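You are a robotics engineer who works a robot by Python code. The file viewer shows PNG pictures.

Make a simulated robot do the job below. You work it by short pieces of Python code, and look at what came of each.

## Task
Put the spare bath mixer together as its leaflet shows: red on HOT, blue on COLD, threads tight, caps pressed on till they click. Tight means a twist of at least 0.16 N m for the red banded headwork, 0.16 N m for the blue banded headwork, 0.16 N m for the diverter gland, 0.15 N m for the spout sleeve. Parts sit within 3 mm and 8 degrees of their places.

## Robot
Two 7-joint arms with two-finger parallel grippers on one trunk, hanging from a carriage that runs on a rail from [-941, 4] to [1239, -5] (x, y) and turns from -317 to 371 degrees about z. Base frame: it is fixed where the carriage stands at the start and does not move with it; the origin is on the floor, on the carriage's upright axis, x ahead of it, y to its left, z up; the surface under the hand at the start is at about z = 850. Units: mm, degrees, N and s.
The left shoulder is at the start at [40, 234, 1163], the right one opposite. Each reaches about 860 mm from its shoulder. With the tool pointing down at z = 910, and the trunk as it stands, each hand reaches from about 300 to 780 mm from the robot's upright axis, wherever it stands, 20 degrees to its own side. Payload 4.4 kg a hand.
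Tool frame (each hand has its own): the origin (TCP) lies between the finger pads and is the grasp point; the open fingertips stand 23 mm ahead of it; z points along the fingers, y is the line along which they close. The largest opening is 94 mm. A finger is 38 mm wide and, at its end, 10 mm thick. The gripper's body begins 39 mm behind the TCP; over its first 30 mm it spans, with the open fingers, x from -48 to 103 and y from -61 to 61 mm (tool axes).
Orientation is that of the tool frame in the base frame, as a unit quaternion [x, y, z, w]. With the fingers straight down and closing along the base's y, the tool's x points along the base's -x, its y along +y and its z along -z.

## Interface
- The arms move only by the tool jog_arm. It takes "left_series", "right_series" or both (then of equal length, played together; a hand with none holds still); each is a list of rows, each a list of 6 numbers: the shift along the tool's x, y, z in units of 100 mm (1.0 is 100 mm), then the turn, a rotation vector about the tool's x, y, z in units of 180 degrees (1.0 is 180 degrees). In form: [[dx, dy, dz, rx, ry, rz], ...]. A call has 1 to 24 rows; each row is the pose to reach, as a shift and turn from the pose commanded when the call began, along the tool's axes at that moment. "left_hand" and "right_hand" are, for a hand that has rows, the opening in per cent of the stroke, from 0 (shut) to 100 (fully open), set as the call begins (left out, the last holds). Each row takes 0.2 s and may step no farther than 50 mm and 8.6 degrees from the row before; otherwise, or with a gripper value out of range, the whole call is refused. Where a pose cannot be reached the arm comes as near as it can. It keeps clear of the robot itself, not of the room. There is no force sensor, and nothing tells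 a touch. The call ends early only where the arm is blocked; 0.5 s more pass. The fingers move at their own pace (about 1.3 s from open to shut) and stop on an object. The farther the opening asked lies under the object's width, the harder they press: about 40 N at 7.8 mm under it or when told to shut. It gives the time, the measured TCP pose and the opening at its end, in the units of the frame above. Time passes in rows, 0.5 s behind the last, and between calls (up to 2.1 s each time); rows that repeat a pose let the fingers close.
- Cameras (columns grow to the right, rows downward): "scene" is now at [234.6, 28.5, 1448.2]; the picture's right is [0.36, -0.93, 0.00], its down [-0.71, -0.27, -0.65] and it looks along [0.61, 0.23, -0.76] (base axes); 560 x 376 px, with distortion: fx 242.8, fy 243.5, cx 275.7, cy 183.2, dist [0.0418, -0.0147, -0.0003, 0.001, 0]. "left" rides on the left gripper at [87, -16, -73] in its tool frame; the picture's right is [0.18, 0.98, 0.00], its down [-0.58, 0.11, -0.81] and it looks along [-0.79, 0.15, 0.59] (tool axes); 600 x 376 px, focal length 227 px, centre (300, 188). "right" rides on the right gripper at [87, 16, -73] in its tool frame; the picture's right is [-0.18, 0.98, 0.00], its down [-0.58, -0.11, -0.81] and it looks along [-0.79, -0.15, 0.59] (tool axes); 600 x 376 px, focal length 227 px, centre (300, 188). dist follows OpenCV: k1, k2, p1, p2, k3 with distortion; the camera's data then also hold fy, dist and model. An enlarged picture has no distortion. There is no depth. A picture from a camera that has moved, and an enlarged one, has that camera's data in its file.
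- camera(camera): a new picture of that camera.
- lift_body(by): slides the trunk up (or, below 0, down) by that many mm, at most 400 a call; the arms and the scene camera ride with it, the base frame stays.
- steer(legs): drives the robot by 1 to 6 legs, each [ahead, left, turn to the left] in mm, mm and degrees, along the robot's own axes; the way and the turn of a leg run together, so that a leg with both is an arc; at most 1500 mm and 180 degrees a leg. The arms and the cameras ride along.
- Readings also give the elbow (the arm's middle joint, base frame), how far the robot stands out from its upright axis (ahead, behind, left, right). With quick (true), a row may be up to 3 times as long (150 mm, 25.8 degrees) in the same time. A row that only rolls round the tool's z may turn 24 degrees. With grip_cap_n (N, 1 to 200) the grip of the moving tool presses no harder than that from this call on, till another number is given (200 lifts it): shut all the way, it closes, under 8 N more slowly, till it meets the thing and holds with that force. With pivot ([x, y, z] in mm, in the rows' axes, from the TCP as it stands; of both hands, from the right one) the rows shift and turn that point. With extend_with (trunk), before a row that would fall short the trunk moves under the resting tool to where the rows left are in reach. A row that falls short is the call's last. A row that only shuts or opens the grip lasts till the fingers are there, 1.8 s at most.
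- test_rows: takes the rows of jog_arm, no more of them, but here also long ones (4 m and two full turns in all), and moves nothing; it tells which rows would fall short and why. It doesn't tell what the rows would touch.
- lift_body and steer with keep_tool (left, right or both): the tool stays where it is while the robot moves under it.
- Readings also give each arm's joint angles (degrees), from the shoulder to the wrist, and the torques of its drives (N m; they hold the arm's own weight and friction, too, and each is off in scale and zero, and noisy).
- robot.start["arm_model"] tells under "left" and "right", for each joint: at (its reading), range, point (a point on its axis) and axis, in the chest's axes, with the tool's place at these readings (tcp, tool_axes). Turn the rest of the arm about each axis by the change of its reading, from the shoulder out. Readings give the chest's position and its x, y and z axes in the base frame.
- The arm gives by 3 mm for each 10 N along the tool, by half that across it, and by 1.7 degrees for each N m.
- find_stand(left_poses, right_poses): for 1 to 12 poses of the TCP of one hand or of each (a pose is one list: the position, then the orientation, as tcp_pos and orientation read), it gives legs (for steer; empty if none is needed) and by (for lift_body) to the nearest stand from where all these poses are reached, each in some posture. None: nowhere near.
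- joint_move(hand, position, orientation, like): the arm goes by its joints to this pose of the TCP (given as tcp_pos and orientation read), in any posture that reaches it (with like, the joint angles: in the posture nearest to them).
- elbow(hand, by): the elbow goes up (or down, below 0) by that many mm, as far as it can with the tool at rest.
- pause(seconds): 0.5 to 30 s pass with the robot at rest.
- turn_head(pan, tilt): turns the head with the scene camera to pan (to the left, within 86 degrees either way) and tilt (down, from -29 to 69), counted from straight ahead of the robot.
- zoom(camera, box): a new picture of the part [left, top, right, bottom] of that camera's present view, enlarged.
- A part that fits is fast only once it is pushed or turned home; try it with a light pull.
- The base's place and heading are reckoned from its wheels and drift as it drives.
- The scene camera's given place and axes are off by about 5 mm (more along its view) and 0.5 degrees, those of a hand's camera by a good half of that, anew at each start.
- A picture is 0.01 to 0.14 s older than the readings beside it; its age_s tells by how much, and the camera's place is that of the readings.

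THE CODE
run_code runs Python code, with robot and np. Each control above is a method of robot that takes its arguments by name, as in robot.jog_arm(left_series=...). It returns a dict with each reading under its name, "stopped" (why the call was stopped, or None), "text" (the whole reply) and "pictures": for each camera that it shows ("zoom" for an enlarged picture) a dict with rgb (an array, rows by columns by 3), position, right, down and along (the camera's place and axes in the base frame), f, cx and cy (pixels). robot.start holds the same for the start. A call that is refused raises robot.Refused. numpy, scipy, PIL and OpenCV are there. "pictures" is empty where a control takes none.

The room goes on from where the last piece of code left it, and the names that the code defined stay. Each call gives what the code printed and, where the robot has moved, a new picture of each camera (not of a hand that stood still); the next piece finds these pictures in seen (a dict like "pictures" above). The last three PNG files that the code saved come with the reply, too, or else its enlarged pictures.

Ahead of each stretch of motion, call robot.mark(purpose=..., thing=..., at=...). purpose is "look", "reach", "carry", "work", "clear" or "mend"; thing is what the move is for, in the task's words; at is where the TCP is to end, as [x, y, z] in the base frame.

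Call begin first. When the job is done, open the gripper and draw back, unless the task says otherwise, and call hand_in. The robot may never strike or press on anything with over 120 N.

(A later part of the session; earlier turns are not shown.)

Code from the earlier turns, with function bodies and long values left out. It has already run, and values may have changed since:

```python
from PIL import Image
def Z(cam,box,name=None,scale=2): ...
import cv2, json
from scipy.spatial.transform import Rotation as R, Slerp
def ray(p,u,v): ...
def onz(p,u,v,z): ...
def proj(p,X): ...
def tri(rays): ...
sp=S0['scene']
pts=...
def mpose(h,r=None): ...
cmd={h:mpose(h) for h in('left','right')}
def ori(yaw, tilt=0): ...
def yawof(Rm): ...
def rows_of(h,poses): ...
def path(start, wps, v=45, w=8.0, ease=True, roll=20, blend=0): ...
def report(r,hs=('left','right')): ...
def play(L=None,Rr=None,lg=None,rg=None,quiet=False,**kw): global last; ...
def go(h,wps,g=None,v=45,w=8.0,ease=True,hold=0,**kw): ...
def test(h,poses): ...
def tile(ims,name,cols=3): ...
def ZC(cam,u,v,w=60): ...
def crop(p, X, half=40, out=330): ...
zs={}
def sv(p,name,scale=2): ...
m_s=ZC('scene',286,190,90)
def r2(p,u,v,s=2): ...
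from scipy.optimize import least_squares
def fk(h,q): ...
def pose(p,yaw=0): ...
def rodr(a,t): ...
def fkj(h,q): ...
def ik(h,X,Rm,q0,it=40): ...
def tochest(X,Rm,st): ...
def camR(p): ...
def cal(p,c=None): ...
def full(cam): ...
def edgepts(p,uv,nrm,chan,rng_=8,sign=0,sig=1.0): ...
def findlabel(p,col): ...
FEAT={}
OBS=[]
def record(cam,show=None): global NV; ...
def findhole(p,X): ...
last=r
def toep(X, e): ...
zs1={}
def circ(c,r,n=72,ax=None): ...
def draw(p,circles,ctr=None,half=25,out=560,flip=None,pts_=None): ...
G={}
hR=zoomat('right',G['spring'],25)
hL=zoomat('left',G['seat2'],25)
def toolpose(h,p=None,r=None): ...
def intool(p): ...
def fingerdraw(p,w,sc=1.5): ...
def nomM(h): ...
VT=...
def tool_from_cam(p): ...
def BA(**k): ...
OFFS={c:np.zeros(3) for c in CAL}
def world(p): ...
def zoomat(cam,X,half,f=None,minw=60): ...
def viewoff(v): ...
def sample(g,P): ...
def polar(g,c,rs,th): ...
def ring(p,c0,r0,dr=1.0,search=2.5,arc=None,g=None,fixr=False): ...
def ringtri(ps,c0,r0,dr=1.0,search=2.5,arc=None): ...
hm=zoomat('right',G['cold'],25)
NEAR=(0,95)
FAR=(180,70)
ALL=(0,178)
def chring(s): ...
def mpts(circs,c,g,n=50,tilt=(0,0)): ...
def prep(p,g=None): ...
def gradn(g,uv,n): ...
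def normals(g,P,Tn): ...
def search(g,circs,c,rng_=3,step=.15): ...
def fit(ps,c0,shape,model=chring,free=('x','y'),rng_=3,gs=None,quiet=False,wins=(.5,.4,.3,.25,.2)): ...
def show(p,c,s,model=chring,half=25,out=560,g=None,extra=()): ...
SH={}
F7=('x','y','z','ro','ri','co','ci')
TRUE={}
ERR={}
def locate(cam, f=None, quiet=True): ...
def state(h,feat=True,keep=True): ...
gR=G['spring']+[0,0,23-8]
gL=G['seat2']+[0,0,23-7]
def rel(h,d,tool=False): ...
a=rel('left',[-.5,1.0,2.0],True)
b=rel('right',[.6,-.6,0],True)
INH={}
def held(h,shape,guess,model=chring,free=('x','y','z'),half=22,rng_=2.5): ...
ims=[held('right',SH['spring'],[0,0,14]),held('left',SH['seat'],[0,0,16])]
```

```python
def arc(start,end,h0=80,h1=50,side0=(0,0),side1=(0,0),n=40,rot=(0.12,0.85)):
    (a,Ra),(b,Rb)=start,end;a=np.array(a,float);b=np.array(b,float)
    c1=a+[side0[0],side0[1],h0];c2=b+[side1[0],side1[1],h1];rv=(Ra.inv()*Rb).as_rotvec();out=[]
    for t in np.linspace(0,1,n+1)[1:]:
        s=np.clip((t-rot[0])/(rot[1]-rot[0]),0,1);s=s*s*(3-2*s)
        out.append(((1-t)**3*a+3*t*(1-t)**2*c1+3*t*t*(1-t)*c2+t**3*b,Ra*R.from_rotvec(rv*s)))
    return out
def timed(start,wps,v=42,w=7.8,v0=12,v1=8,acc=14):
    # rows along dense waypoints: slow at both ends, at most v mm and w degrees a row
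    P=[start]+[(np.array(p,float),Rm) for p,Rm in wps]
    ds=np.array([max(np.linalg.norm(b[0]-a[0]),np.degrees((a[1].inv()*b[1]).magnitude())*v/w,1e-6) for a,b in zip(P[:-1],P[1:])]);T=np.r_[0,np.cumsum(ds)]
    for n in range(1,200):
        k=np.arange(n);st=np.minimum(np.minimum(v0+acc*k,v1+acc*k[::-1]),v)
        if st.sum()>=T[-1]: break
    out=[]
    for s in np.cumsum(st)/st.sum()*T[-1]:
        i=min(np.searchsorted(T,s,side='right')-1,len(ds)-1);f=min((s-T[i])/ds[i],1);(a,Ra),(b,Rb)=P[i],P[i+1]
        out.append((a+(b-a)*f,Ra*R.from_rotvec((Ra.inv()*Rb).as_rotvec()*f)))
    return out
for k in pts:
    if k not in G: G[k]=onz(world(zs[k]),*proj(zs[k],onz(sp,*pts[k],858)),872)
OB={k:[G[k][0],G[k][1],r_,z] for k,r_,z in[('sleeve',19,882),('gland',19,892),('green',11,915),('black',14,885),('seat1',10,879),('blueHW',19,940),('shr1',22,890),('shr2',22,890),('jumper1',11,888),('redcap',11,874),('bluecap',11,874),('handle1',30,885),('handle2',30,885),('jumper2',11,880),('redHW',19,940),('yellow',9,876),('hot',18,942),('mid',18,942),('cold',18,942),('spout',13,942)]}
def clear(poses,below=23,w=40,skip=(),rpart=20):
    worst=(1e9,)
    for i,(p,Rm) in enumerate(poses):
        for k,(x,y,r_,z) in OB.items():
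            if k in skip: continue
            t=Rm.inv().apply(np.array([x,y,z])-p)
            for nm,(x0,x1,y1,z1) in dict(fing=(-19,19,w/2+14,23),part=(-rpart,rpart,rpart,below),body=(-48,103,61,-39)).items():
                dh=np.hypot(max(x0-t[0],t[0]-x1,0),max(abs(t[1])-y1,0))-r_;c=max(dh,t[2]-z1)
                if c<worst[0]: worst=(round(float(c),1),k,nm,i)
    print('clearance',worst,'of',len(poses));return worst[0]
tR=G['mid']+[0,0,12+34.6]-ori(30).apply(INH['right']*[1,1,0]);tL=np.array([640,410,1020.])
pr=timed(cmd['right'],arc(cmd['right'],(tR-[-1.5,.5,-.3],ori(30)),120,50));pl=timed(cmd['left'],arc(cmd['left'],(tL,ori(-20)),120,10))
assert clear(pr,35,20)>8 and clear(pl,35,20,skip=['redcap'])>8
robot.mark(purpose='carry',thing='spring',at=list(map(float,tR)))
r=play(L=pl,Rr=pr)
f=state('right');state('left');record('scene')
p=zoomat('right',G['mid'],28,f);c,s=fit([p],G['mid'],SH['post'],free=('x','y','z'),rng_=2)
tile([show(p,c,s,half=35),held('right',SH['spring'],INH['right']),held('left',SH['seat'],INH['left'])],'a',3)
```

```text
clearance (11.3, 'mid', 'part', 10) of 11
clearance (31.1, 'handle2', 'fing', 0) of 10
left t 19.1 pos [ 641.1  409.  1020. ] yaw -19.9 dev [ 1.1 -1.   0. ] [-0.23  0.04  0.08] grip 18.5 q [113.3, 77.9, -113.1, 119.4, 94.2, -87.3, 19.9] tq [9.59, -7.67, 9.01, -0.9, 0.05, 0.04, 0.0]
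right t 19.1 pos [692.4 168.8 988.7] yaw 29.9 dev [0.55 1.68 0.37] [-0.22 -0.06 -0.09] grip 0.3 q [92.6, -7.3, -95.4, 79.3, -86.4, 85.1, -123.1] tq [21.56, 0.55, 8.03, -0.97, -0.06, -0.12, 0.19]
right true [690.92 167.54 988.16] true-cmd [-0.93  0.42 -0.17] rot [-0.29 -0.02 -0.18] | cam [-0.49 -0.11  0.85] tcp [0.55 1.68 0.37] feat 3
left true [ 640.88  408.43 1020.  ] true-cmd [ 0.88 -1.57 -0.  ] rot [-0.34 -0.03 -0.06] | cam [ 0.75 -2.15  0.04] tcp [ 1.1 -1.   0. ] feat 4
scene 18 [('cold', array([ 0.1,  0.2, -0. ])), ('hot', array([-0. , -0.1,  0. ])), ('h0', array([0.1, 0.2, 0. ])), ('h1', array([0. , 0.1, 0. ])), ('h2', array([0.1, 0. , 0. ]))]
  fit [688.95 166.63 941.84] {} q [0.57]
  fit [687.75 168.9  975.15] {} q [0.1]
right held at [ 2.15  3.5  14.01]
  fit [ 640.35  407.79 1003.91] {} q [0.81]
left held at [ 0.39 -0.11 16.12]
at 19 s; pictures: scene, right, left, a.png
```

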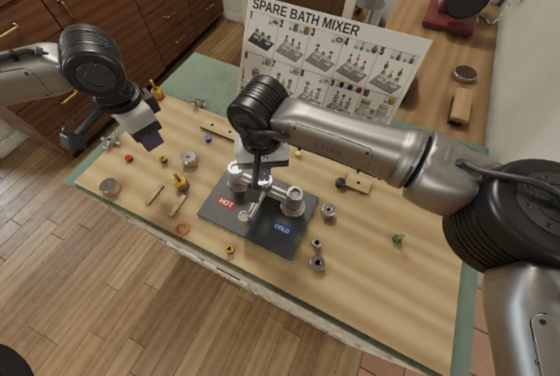

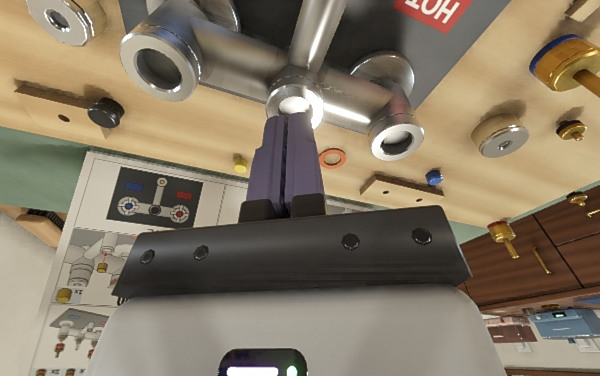

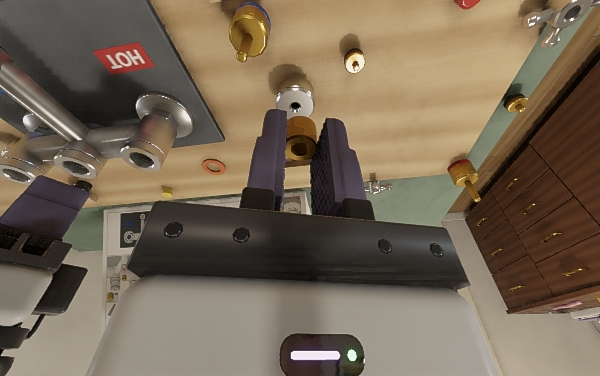

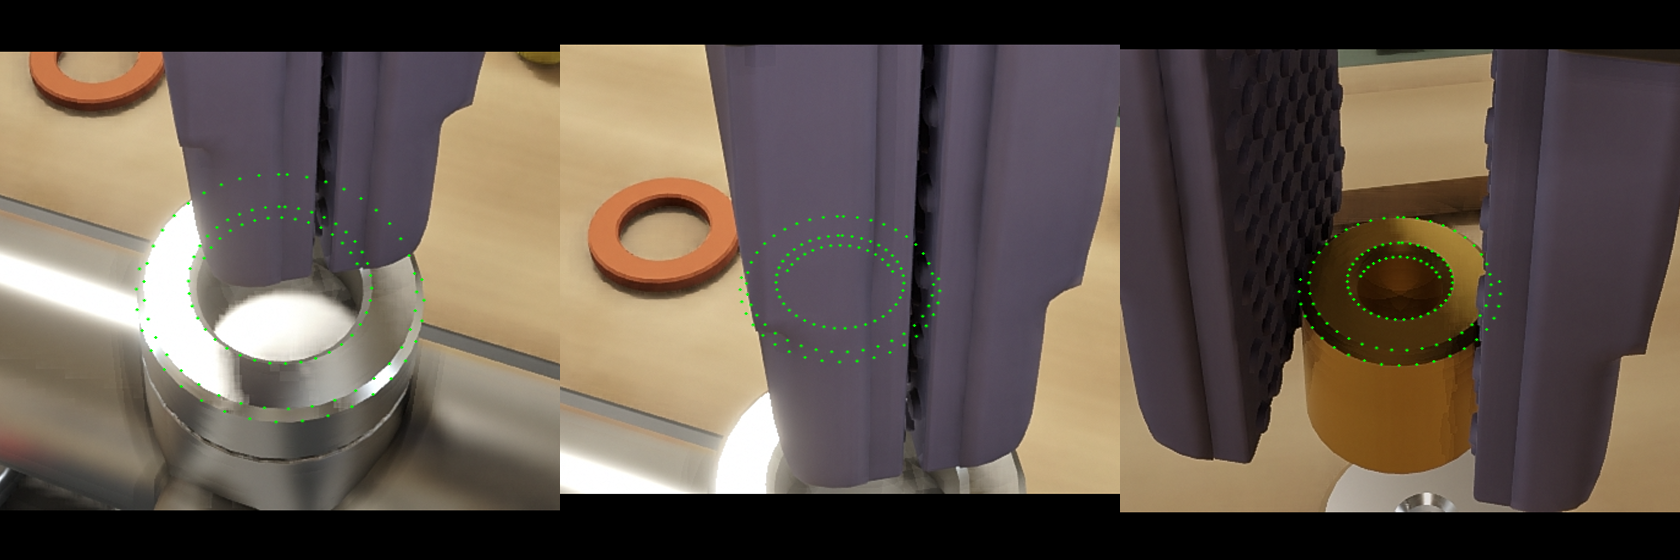

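```python
fs_=full('scene');X=onz(world(fs_),317,245,870);print(X)
p1=zoomat('scene',X,45,fs_,70);sv(p1,'a')
p2=zoomat('left',INH['left']*0+TRUE['left'][0]+[0,0,-22],25);sv(p2,'b')
```

```text
[624.94   4.67 870.  ]
at 19 s; pictures: a.png, b.png
```

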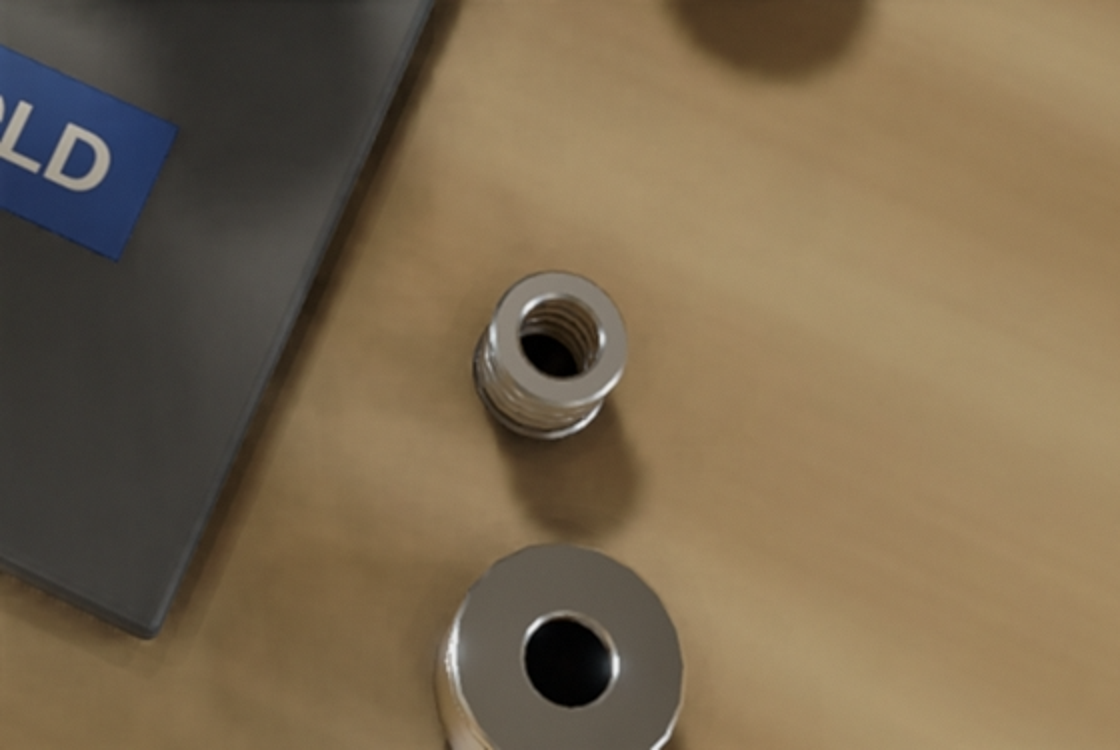

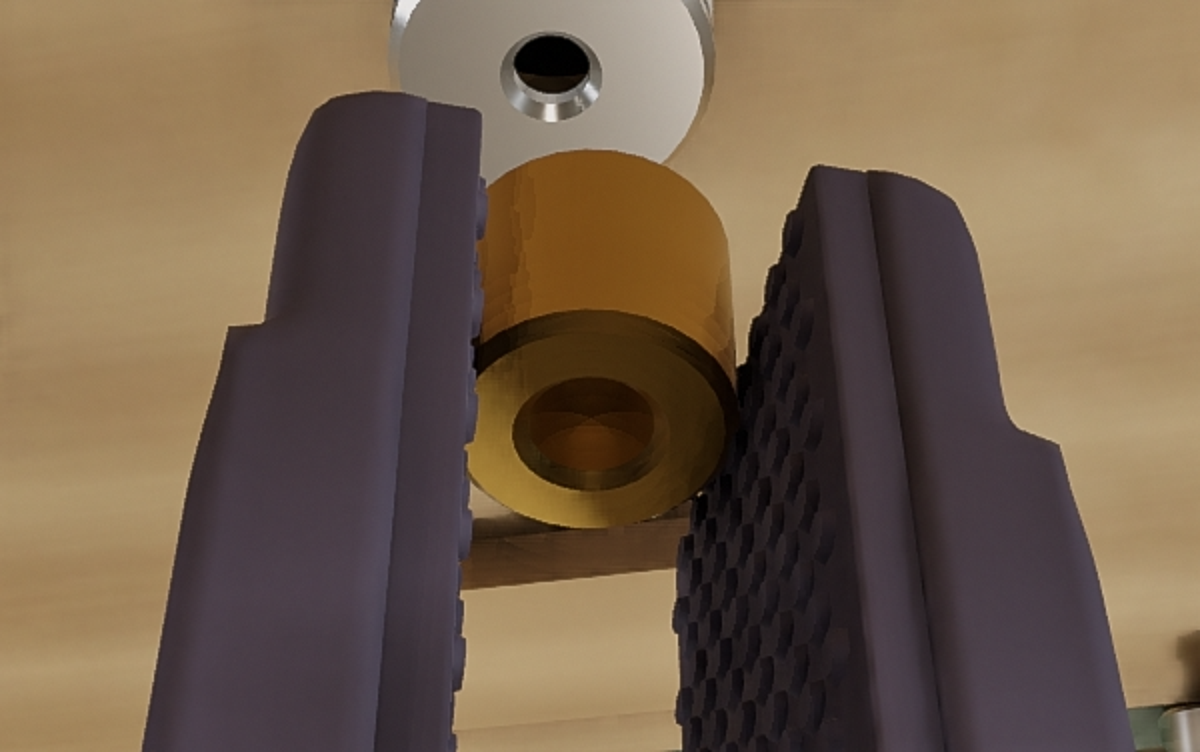

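```python
SH['post']=dict(ro=18,ri=10.45,co=1,ci=1)
def addobs(name,p,c,view,w=1):
    g=world(p);uv=proj(g,c);OBS.append(dict(f=name,p={k:v for k,v in p.items() if k!='rgb'},uv=uv,ep=p['ep'],view=view,w=w))
    if name not in FEAT: FEAT[name]=np.array(c,float)
def lastview(cam): return max(o['view'] for o in OBS if o['p']['cam']==cam)
ims=[]
for cam,ks in(('right',('hot','mid','cold')),('left',('hot','mid','cold'))):
    f=full(cam)
    for k in ks:
        p=zoomat(cam,G[k],24,f);c,s=fit([p],[*G[k][:2],941.7],SH['post'],rng_=2.5);ims.append(show(p,c,s,out=400))
        addobs('P'+k,p,c,lastview(cam))
for k in('hot','mid','cold'):
    for p,v in((m_s,4),(zs1[k],8)):
        c,s=fit([p],[*G[k][:2],941.7],SH['post'],rng_=1.5);addobs('P'+k,p,c,v,1)
c,s=fit([hm],[*G['cold'][:2],941.7],SH['post'],rng_=2.5);addobs('Pcold',hm,c,11)
BA()
G['spring'],s=fit([p1],onz(world(p1),279,168,880.5),SH['spring'],rng_=2);ims.append(show(p1,G['spring'],s,out=400))
G['sleeve'],SH['sleeve']=fit([p1,zs['sleeve']],onz(world(p1),286,330,880),dict(ro=17.5,ri=6,co=1,ci=1),free=F7,rng_=4);ims.append(show(p1,G['sleeve'],SH['sleeve'],out=400))
tile(ims,'a',4)
```

```text
fit [689.41 241.6  941.7 ] {} q [0.95]
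  fit [689.07 166.67 941.7 ] {} q [0.56]
  fit [688.74  91.67 941.7 ] {} q [0.97]
  fit [689.8 241.2 941.7] {} q [0.98]
  fit [689.67 165.84 941.7 ] {} q [0.92]
  fit [689.59  90.17 941.7 ] {} q [0.73]
  fit [689.82 241.73 941.7 ] {} q [0.61]
  fit [690.06 242.36 941.7 ] {} q [0.95]
  fit [689.59 166.79 941.7 ] {} q [0.67]
  fit [689.8 167.3 941.7] {} q [0.96]
  fit [689.58  91.77 941.7 ] {} q [0.69]
  fit [689.54  92.13 941.7 ] {} q [0.99]
  fit [690.11  93.15 941.7 ] {} q [0.97]
scene [-1.36  0.48 16.42] [ 0.3   0.31 -0.14] sd [0.88 1.05 0.78] [0.1  0.08 0.05]
left [-0.39  1.83 -1.34] [ 0.22  0.02 -0.03] sd [0.16 0.32 0.38] [0.09 0.06 0.04]
right [3.3  0.39 1.69] [-0.02  0.03  0.08] sd [0.14 0.33 0.39] [0.09 0.06 0.04]
cost 32.2 n 89 rms 0.056 worst [('cold0', 18, 0.12), ('Phot', 8, 0.11), ('cold3', 6, 0.11)] {0: (array([-0.32,  0.14]), -0.01), 1: (array([0., 0.]), 0.0)} finger [18.67  0.79 22.8 ] 0.42
views {10: array([ 0.34, -0.09,  0.18]), 11: array([0.48, 0.09, 0.09]), 12: array([-0.12,  0.6 , -0.35]), 13: array([-0.02,  0.09, -0.14]), 15: array([ 0.09, -0.69,  0.77]), 16: array([-0.61, -0.03, -0.63]), 17: array([-0.07,  0.06, -0.06]), 18: array([ 0.1 , -0.04,  0.23])} rot rms 0.013
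{'Pcold': array([688.82,  92.05, 942.09]), 'Phot': array([689.45, 241.8 , 941.86]), 'Pmid': array([689.14, 166.94, 941.95]), 'cold0': array([613.76,  68.1 , 870.62]), 'h0': array([820.03, 405.93, 871.7 ]), 'h2': array([818.36, -33.63, 871.82]), 'hot3': array([614.52, 266.04, 870.61])}
  fit [627.67   8.07 880.5 ] {} q [0.57]
  fit [586.37  -8.74 881.05] {'ro': 17.721, 'ri': 5.646, 'co': 1.623, 'ci': 0.792} q [0.31, 0.42]
at 19 s; pictures: a.png
```

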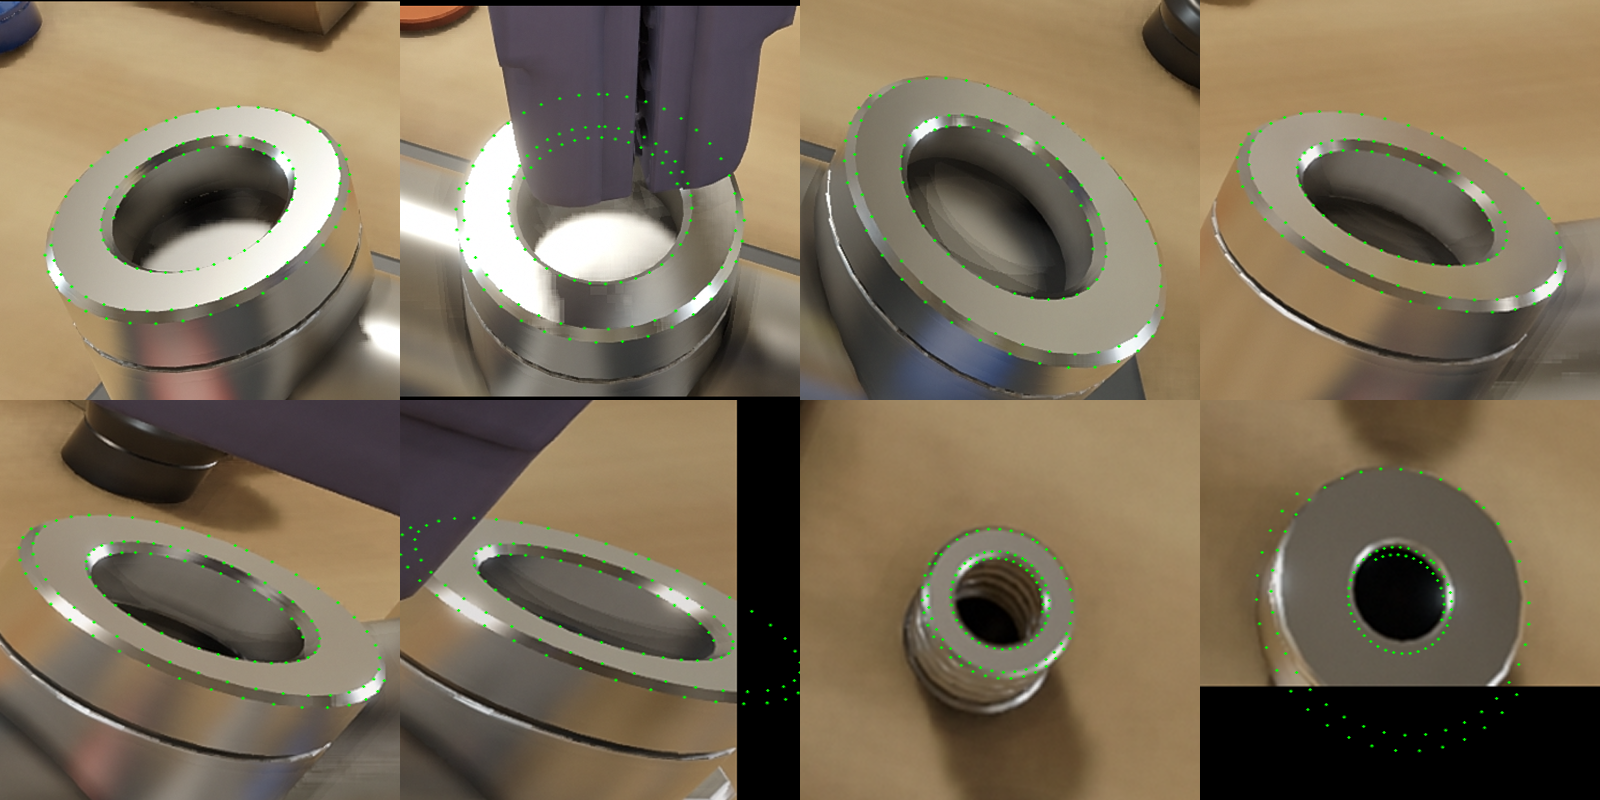

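```python
for k in('hot','mid','cold'): G[k]=FEAT['P'+k].copy();OB[k][:2]=G[k][:2]
OB['sleeve'][:2]=G['sleeve'][:2];OB['sleeve'][2]=17.5
G['spring'],s=fit([p1],G['spring'],SH['spring'],rng_=1.5)
gR=G['spring']+[0,0,23-13];E=np.array([-1.3,.7,-.5])
pr=timed(cmd['right'],arc(cmd['right'],(gR-E,ori(22)),20,150))
clear(pr,23,36,rpart=0);clear(pr,23,36,rpart=0,skip=['sleeve'])
robot.mark(purpose='mend',thing='spring',at=list(map(float,gR)))
r=play(Rr=pr,rg=36)
f=state('right');p=zoomat('right',G['spring'],25,f);c,s=fit([p],G['spring'],SH['spring'],free=('x','y','z'),rng_=2);print('in tool',TRUE['right'][1].inv().apply(c-TRUE['right'][0]))
tile([show(p,c,s,half=25,out=800)],'a',1)
```

```text
fit [627.67   8.07 880.5 ] {} q [0.57]
clearance (9.0, 'sleeve', 'fing', 8) of 9
clearance (19.7, 'cold', 'body', 6) of 9
right t 21.3 pos [626.9   6.7 889.3] yaw 22.1 dev [-2.07 -0.67 -1.7 ] [-0.11 -0.02  0.15] grip 36.4 q [85.4, 16.7, -104.0, 113.0, -100.4, 77.8, -103.6] tq [20.36, 0.11, 8.11, 0.24, 0.0, -0.08, 0.13]
right true [626.16   7.11 890.6 ] true-cmd [-2.82 -0.26 -0.4 ] rot [-0.03 -0.05  0.11] | cam [-4.28 -0.49 -0.33] tcp [-2.07 -0.67 -1.7 ] feat 4
  fit [628.5    8.09 879.58] {} q [0.88]
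in tool [-2.53  0.03 11.02]
at 21 s; pictures: scene, right, a.png
```

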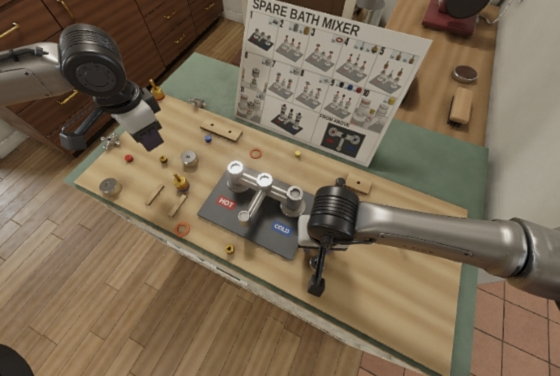

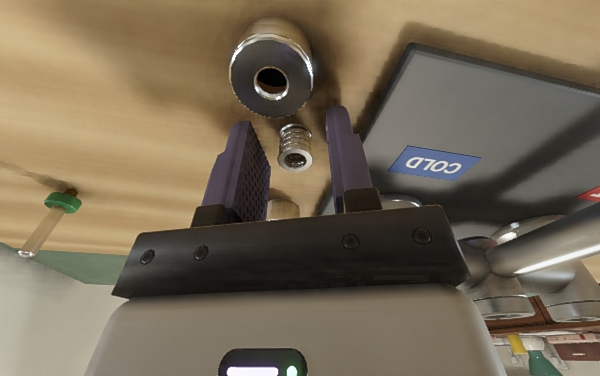

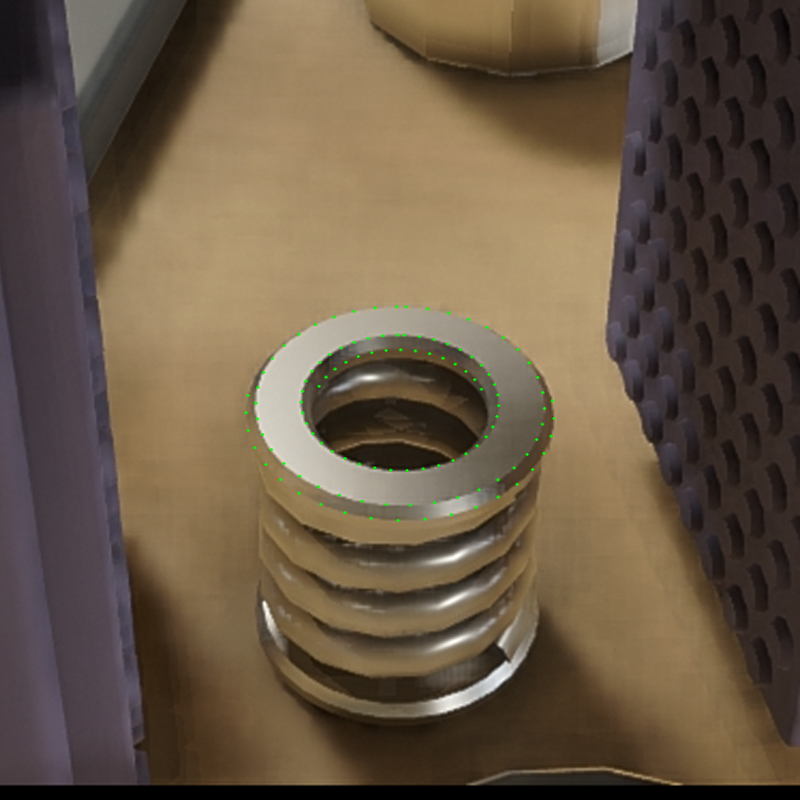

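```python
b=rel('right',[-2.0,0,1.0],True)
r=play(Rr=[b]*6,rg=0,grip_cap_n=20)
ims=[held('right',SH['spring'],[0,0,10])]
robot.mark(purpose='mend',thing='spring',at=list(map(float,cmd['right'][0]+[0,0,30])))
r=play(Rr=timed(cmd['right'],[rel('right',[0,0,30])],v=20,v0=6))
ims.append(held('right',SH['spring'],INH['right']));tile(ims,'a',2)
```

```text
right t 22.7 pos [630.1   8.8 887.9] yaw 22.0 dev [-0.73  0.69 -2.1 ] [0.   0.   0.01] grip 18.2 q [85.3, 16.5, -104.0, 112.3, -100.3, 77.8, -104.1] tq [20.28, -0.11, 7.73, 0.44, -0.01, -0.04, 0.14]
  fit [627.81   7.08 880.32] {} q [0.79]
right held at [ 0.81 -0.08  9.88]
right t 23.7 pos [629.4   8.5 921.1] yaw 22.0 dev [-1.43  0.39  1.1 ] [0.   0.   0.01] grip 18.1 q [88.5, 16.8, -102.2, 113.6, -96.6, 79.1, -104.0] tq [20.14, 0.05, 8.29, -0.08, 0.09, 0.04, 0.11]
  fit [627.59   7.92 910.64] {} q [0.72]
right held at [ 0.84 -0.07  9.86]
at 24 s; pictures: scene, right, a.png
```

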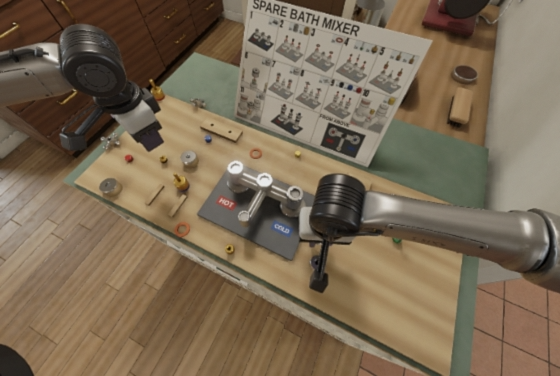

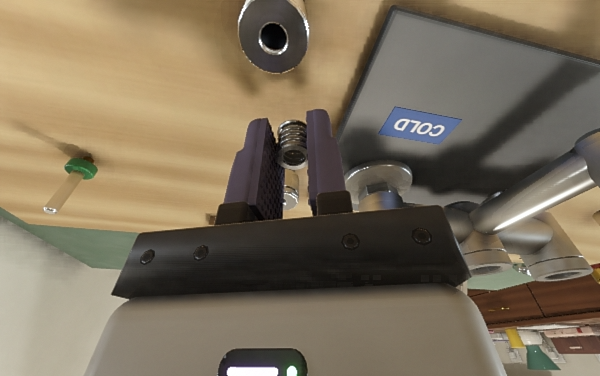

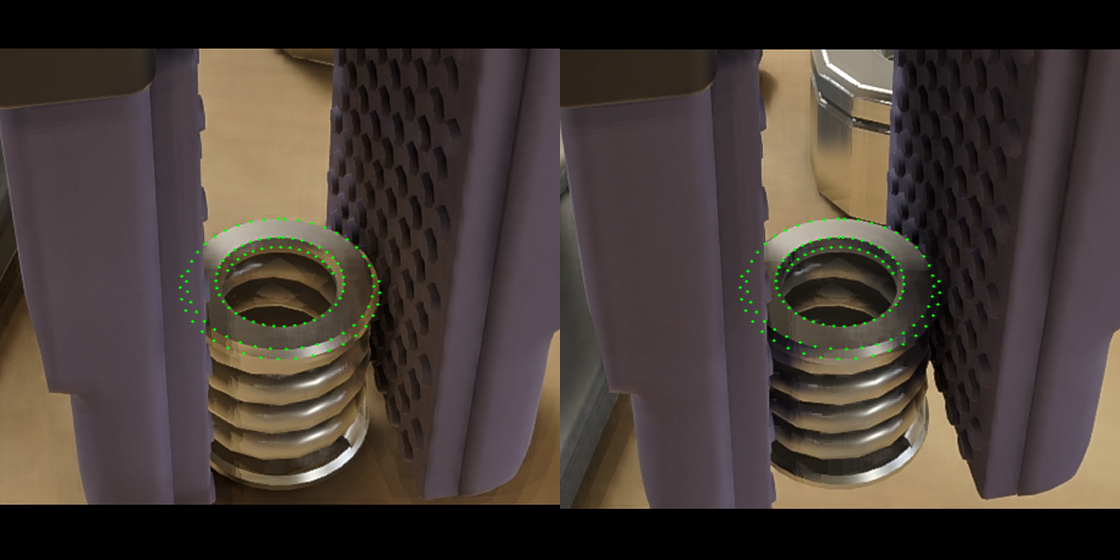

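```python
Rm=ori(22);tR=G['mid']+[0,0,8+9.9+20]-Rm.apply(INH['right']*[1,1,0])
pr=timed(cmd['right'],arc(cmd['right'],(tR-[-.9,.5,-.3],Rm),110,45),v=30,v0=8,acc=9,v1=6)
assert clear(pr,30,20,skip=['mid','sleeve'])>8
robot.mark(purpose='carry',thing='spring',at=list(map(float,tR)))
r=play(Rr=pr)
def postfix(h,ks,f=None,shape=None,dz=0,model=chring,rng_=2.5,half=24):
    # true camera place from the post tops in view
    f=f or full(h);A=np.eye(3)/1.0**2;b=A@OFFS[h];ims=[]
    for k in ks:
        X=G[k]+[0,0,dz];p=zoomat(h,X,half,f)
        if p is None: continue
        c,s=fit([p],X,shape or SH['post'],model,rng_=rng_);ims.append(show(p,c,s,model,half=30,out=450))
        o=world(p)['position'];d=(c-o)/np.linalg.norm(c-o);M=(np.eye(3)-np.outer(d,d))/0.12**2;A+=M;b+=M@(X-o+p['off'])
    OFFS[h]=np.linalg.solve(A,b);P,Rt=tool_from_cam(f);TRUE[h]=(P+OFFS[h],Rt);ERR[h]=TRUE[h][0]-cmd[h][0]
    print(h,'by posts',TRUE[h][0],'true-cmd',ERR[h]);return ims
f=state('right');ims=postfix('right',['hot','mid','cold'],f);ims.append(cv2.resize(held('right',SH['spring'],INH['right']),(450,450)))
print('part top - bore',TRUE['right'][0]+TRUE['right'][1].apply(INH['right'])-G['mid'])
tile(ims,'a',4)
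```

```text
clearance (24.5, 'cold', 'body', 0) of 11
right t 26.3 pos [690.2 168.5 980.3] yaw 22.0 dev [-0.59  1.69  0.15] [0.   0.   0.01] grip 18.1 q [91.6, -7.3, -95.6, 79.7, -87.5, 84.6, -114.8] tq [21.63, 0.69, 8.23, -1.03, -0.08, -0.08, 0.18]
right true [689.32 167.94 980.1 ] true-cmd [-1.48  1.13 -0.05] rot [-0.02 -0.16  0.05] | cam [-2.05  0.99  0.69] tcp [-0.59  1.69  0.15] feat 3
  fit [689.39 241.52 941.86] {} q [0.98]
  fit [689.14 166.6  941.95] {} q [0.44]
  fit [688.69  91.78 942.09] {} q [0.91]
right by posts [689.38 168.25 980.1 ] true-cmd [-1.41  1.43 -0.05]
  fit [688.12 167.45 970.89] {} q [0.71]
right held at [ 0.74 -0.07  9.95]
part top - bore [-0.38  0.96 28.2 ]
at 26 s; pictures: scene, right, a.png
```

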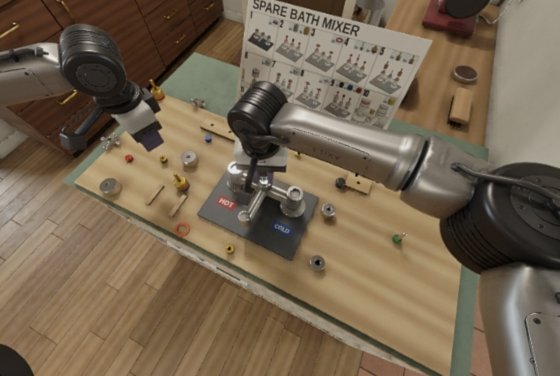

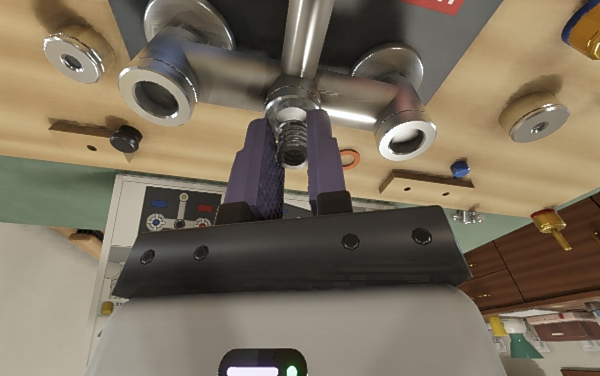

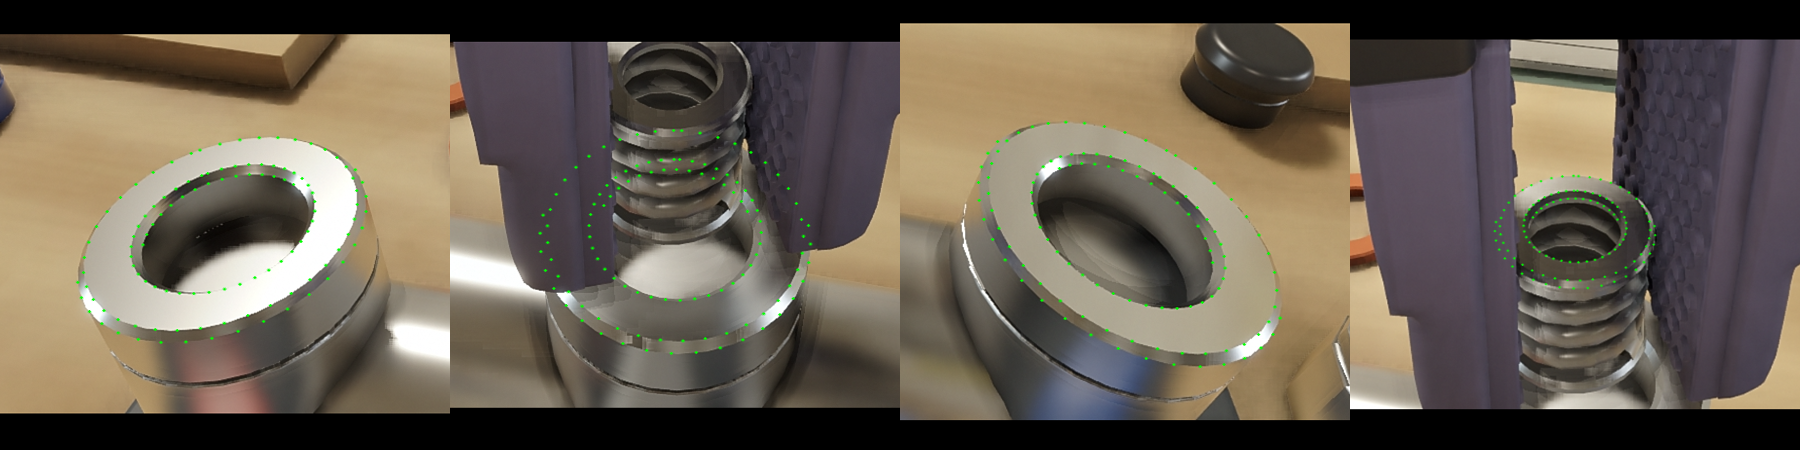

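```python
a=rel('right',[.4,-.95,-5]);b=rel('right',[.4,-.95,-14.7])
robot.mark(purpose='carry',thing='spring',at=list(map(float,b[0])))
r=play(Rr=timed(cmd['right'],[a,b],v=5,v0=4,v1=3,acc=2))
f=state('right',False);ims=postfix('right',['hot','cold'],f);ims.append(cv2.resize(held('right',SH['spring'],INH['right']),(450,450)))
print('part top - bore',TRUE['right'][0]+TRUE['right'][1].apply(INH['right'])-G['mid'])
p=zoomat('left',G['mid']+[0,0,8],30);ims.append(draw(p,[(G['mid'],17)],half=30,out=450))
tile(ims,'a',4)
```

```text
right t 27.4 pos [691.  167.5 966.3] yaw 22.0 dev [-0.19  1.64  0.85] [-0.11 -0.02  0.01] grip 18.1 q [90.4, -7.1, -96.7, 79.6, -88.5, 83.6, -114.9] tq [21.5, -0.49, 8.01, -1.36, -0.04, -0.07, 0.18]
right true [690.67 166.71 965.85] true-cmd [-0.53  0.84  0.4 ] rot [-0.11 -0.16  0.07] | cam [-0.86  0.05 -0.05] tcp [-0.19  1.64  0.85] feat 0
  fit [690.16 242.63 941.86] {} q [0.96]
  fit [689.56  92.14 942.09] {} q [0.97]
right by posts [690.37 166.31 965.38] true-cmd [-0.83  0.45 -0.07]
  fit [689.55 165.54 955.61] {} q [0.75]
right held at [ 0.89 -0.03  9.79]
part top - bore [ 0.44 -1.01 13.64]
at 27 s; pictures: scene, right, a.png
```

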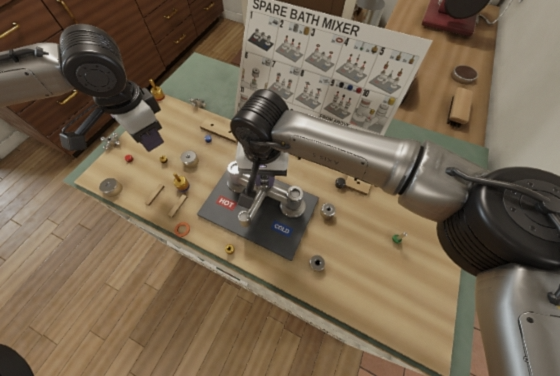

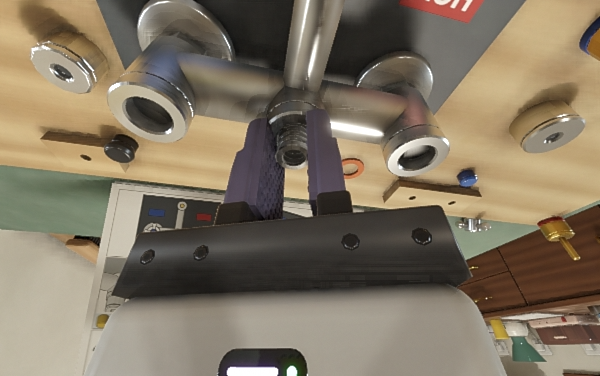

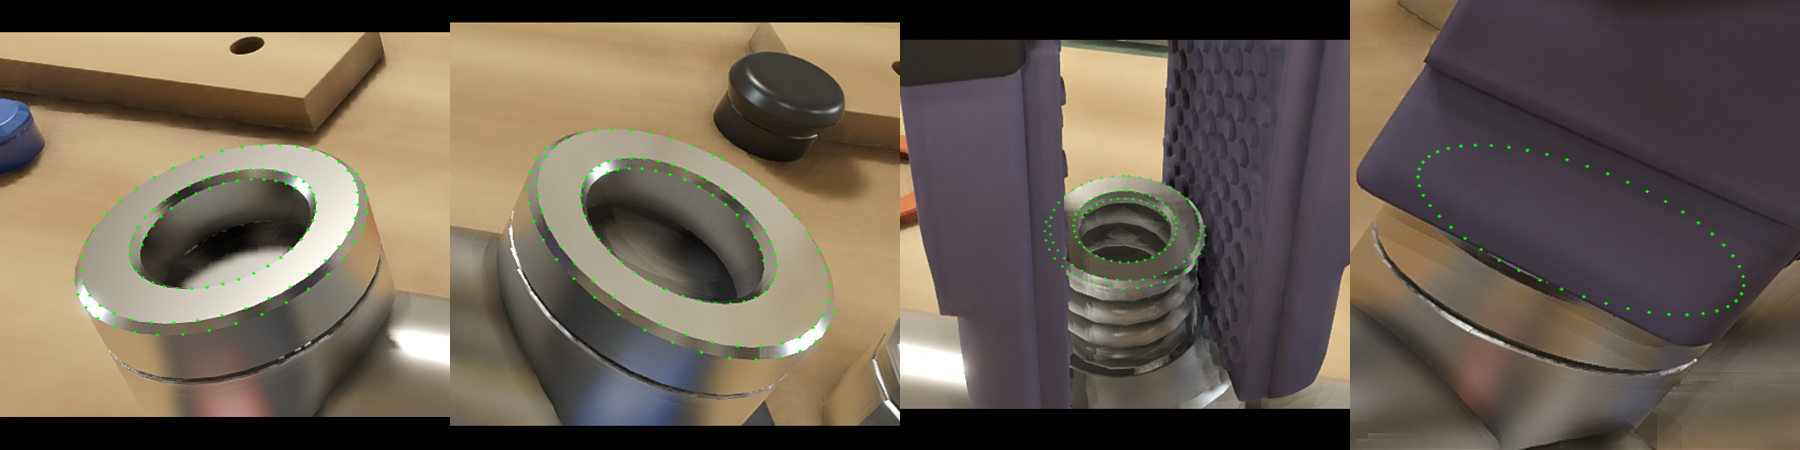

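```python
robot.mark(purpose='clear',thing='spring',at=list(map(float,cmd['right'][0]+[0,0,35])))
r=play(Rr=[cmd['right']]*3+timed(cmd['right'],[rel('right',[0,0,35])],v=20,v0=8,v1=12),rg=36)
f=state('right',False);ims=postfix('right',['hot','cold'],f)
p=zoomat('right',G['mid']+[0,0,8],25,f);p2=zoomat('left',G['mid']+[0,0,8],25)
OFFS['left']=viewoff(17);p2['off']=OFFS['left']
c,s=fit([p,p2],G['mid']+[0,0,10],SH['spring'],free=('x','y','z'),rng_=3);print(c-G['mid'])
tile([show(p,c,s,extra=[(G['mid'],17)]),show(p2,c,s,extra=[(G['mid'],17)])],'a',2)
```

```text
right t 29.5 pos [ 688.7  167.  1001.4] yaw 22.0 dev [-2.49  1.14  0.95] [0.   0.   0.01] grip 35.8 q [93.4, -6.8, -94.1, 80.3, -86.1, 86.1, -114.7] tq [21.88, 0.89, 8.27, -1.74, 0.04, 0.03, 0.07]
right true [ 688.51  166.34 1001.42] true-cmd [-2.68  0.47  0.97] rot [ 0.   -0.22  0.08] | cam [-2.87 -0.19  0.99] tcp [-2.49  1.14  0.95] feat 0
  fit [689.11 241.88 941.86] {} q [0.96]
  fit [688.44  92.38 942.09] {} q [0.84]
right by posts [ 688.73  166.11 1001.63] true-cmd [-2.46  0.25  1.18]
  fit [688.98 166.72 951.88] {} q [0.94, 0.9]
[-0.15 -0.21  9.94]
at 30 s; pictures: scene, right, a.png
```

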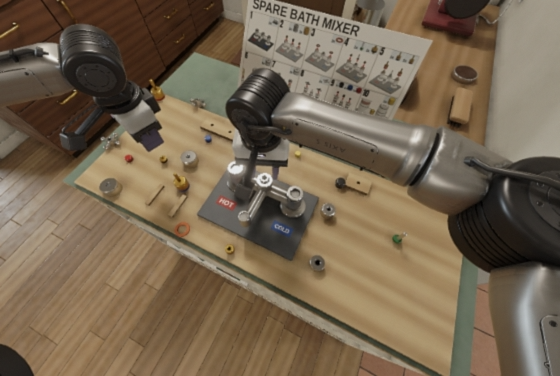

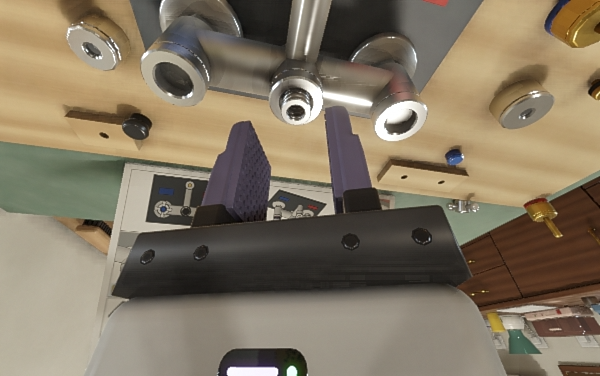

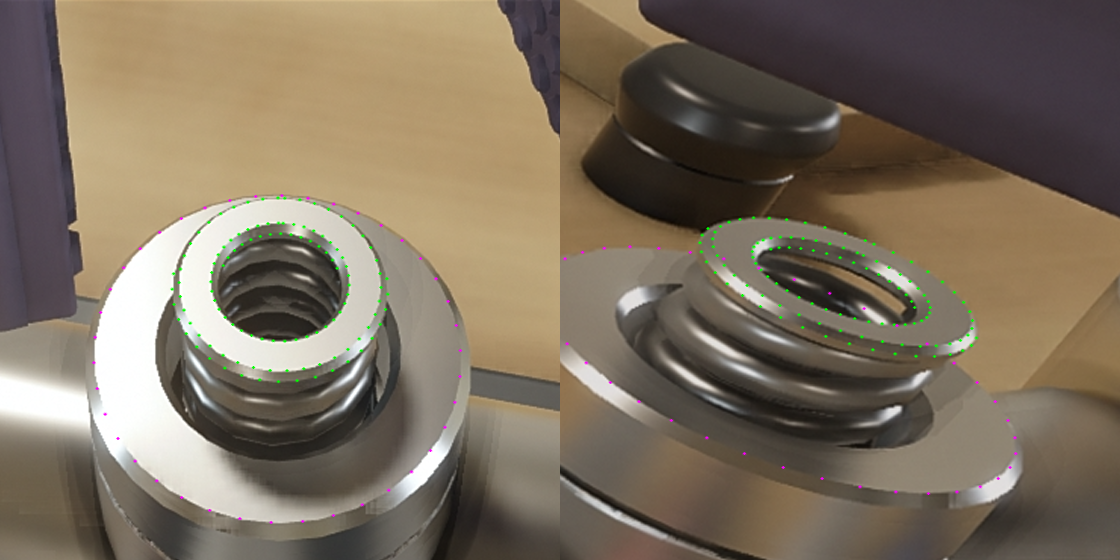

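```python
LOG=[]
G['spout'],SH['spout']=fit([m_s,zs1['spout']],[594.5,167.3,942],dict(ro=12.5,ri=9,co=.7,ci=.7),free=F7,rng_=3)
P,Rt=TRUE['right']
def boxdraw(p,P,Rt,boxes,sc=2):
    g=world(p);im=cv2.resize(p['rgb'],None,fx=sc,fy=sc,interpolation=cv2.INTER_CUBIC)
    for (x0,x1,y0,y1,z),col in zip(boxes,[(0,255,0),(255,0,255),(0,255,255),(255,255,0)]):
        C=np.array([[x0,y0,z],[x1,y0,z],[x1,y1,z],[x0,y1,z],[x0,y0,z]],float)
        for A,B in zip(C[:-1],C[1:]):
            for t in np.linspace(0,1,20):
                u,v=proj(g,P+Rt.apply(A+(B-A)*t))*sc
                if abs(u)<5000 and abs(v)<5000: cv2.circle(im,(int(u),int(v)),2,col,-1)
    return im
p=ZC('left',70,270,230);p['cam']='left';p['off']=OFFS['left']
Image.fromarray(boxdraw(p,P,Rt,[(-48,48,-61,61,-39),(-25,25,-61,61,-39),(-48,48,-61,61,-69)])[::-1,::-1]).save('a.png')
p=zoomat('scene',P+[0,0,50],110);Image.fromarray(boxdraw(p,P,Rt,[(-48,48,-61,61,-39),(-25,25,-61,61,-39),(-48,103,-61,61,-69)])).save('b.png')
tile([show(m_s,G['spout'],SH['spout']),show(zs1['spout'],G['spout'],SH['spout'])],'c',2)
```

```text
fit [593.43 166.88 942.07] {'ro': 12.56, 'ri': 8.667, 'co': 0.763, 'ci': 0.115} q [0.68, 0.69]
at 30 s; pictures: a.png, b.png, c.png
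```

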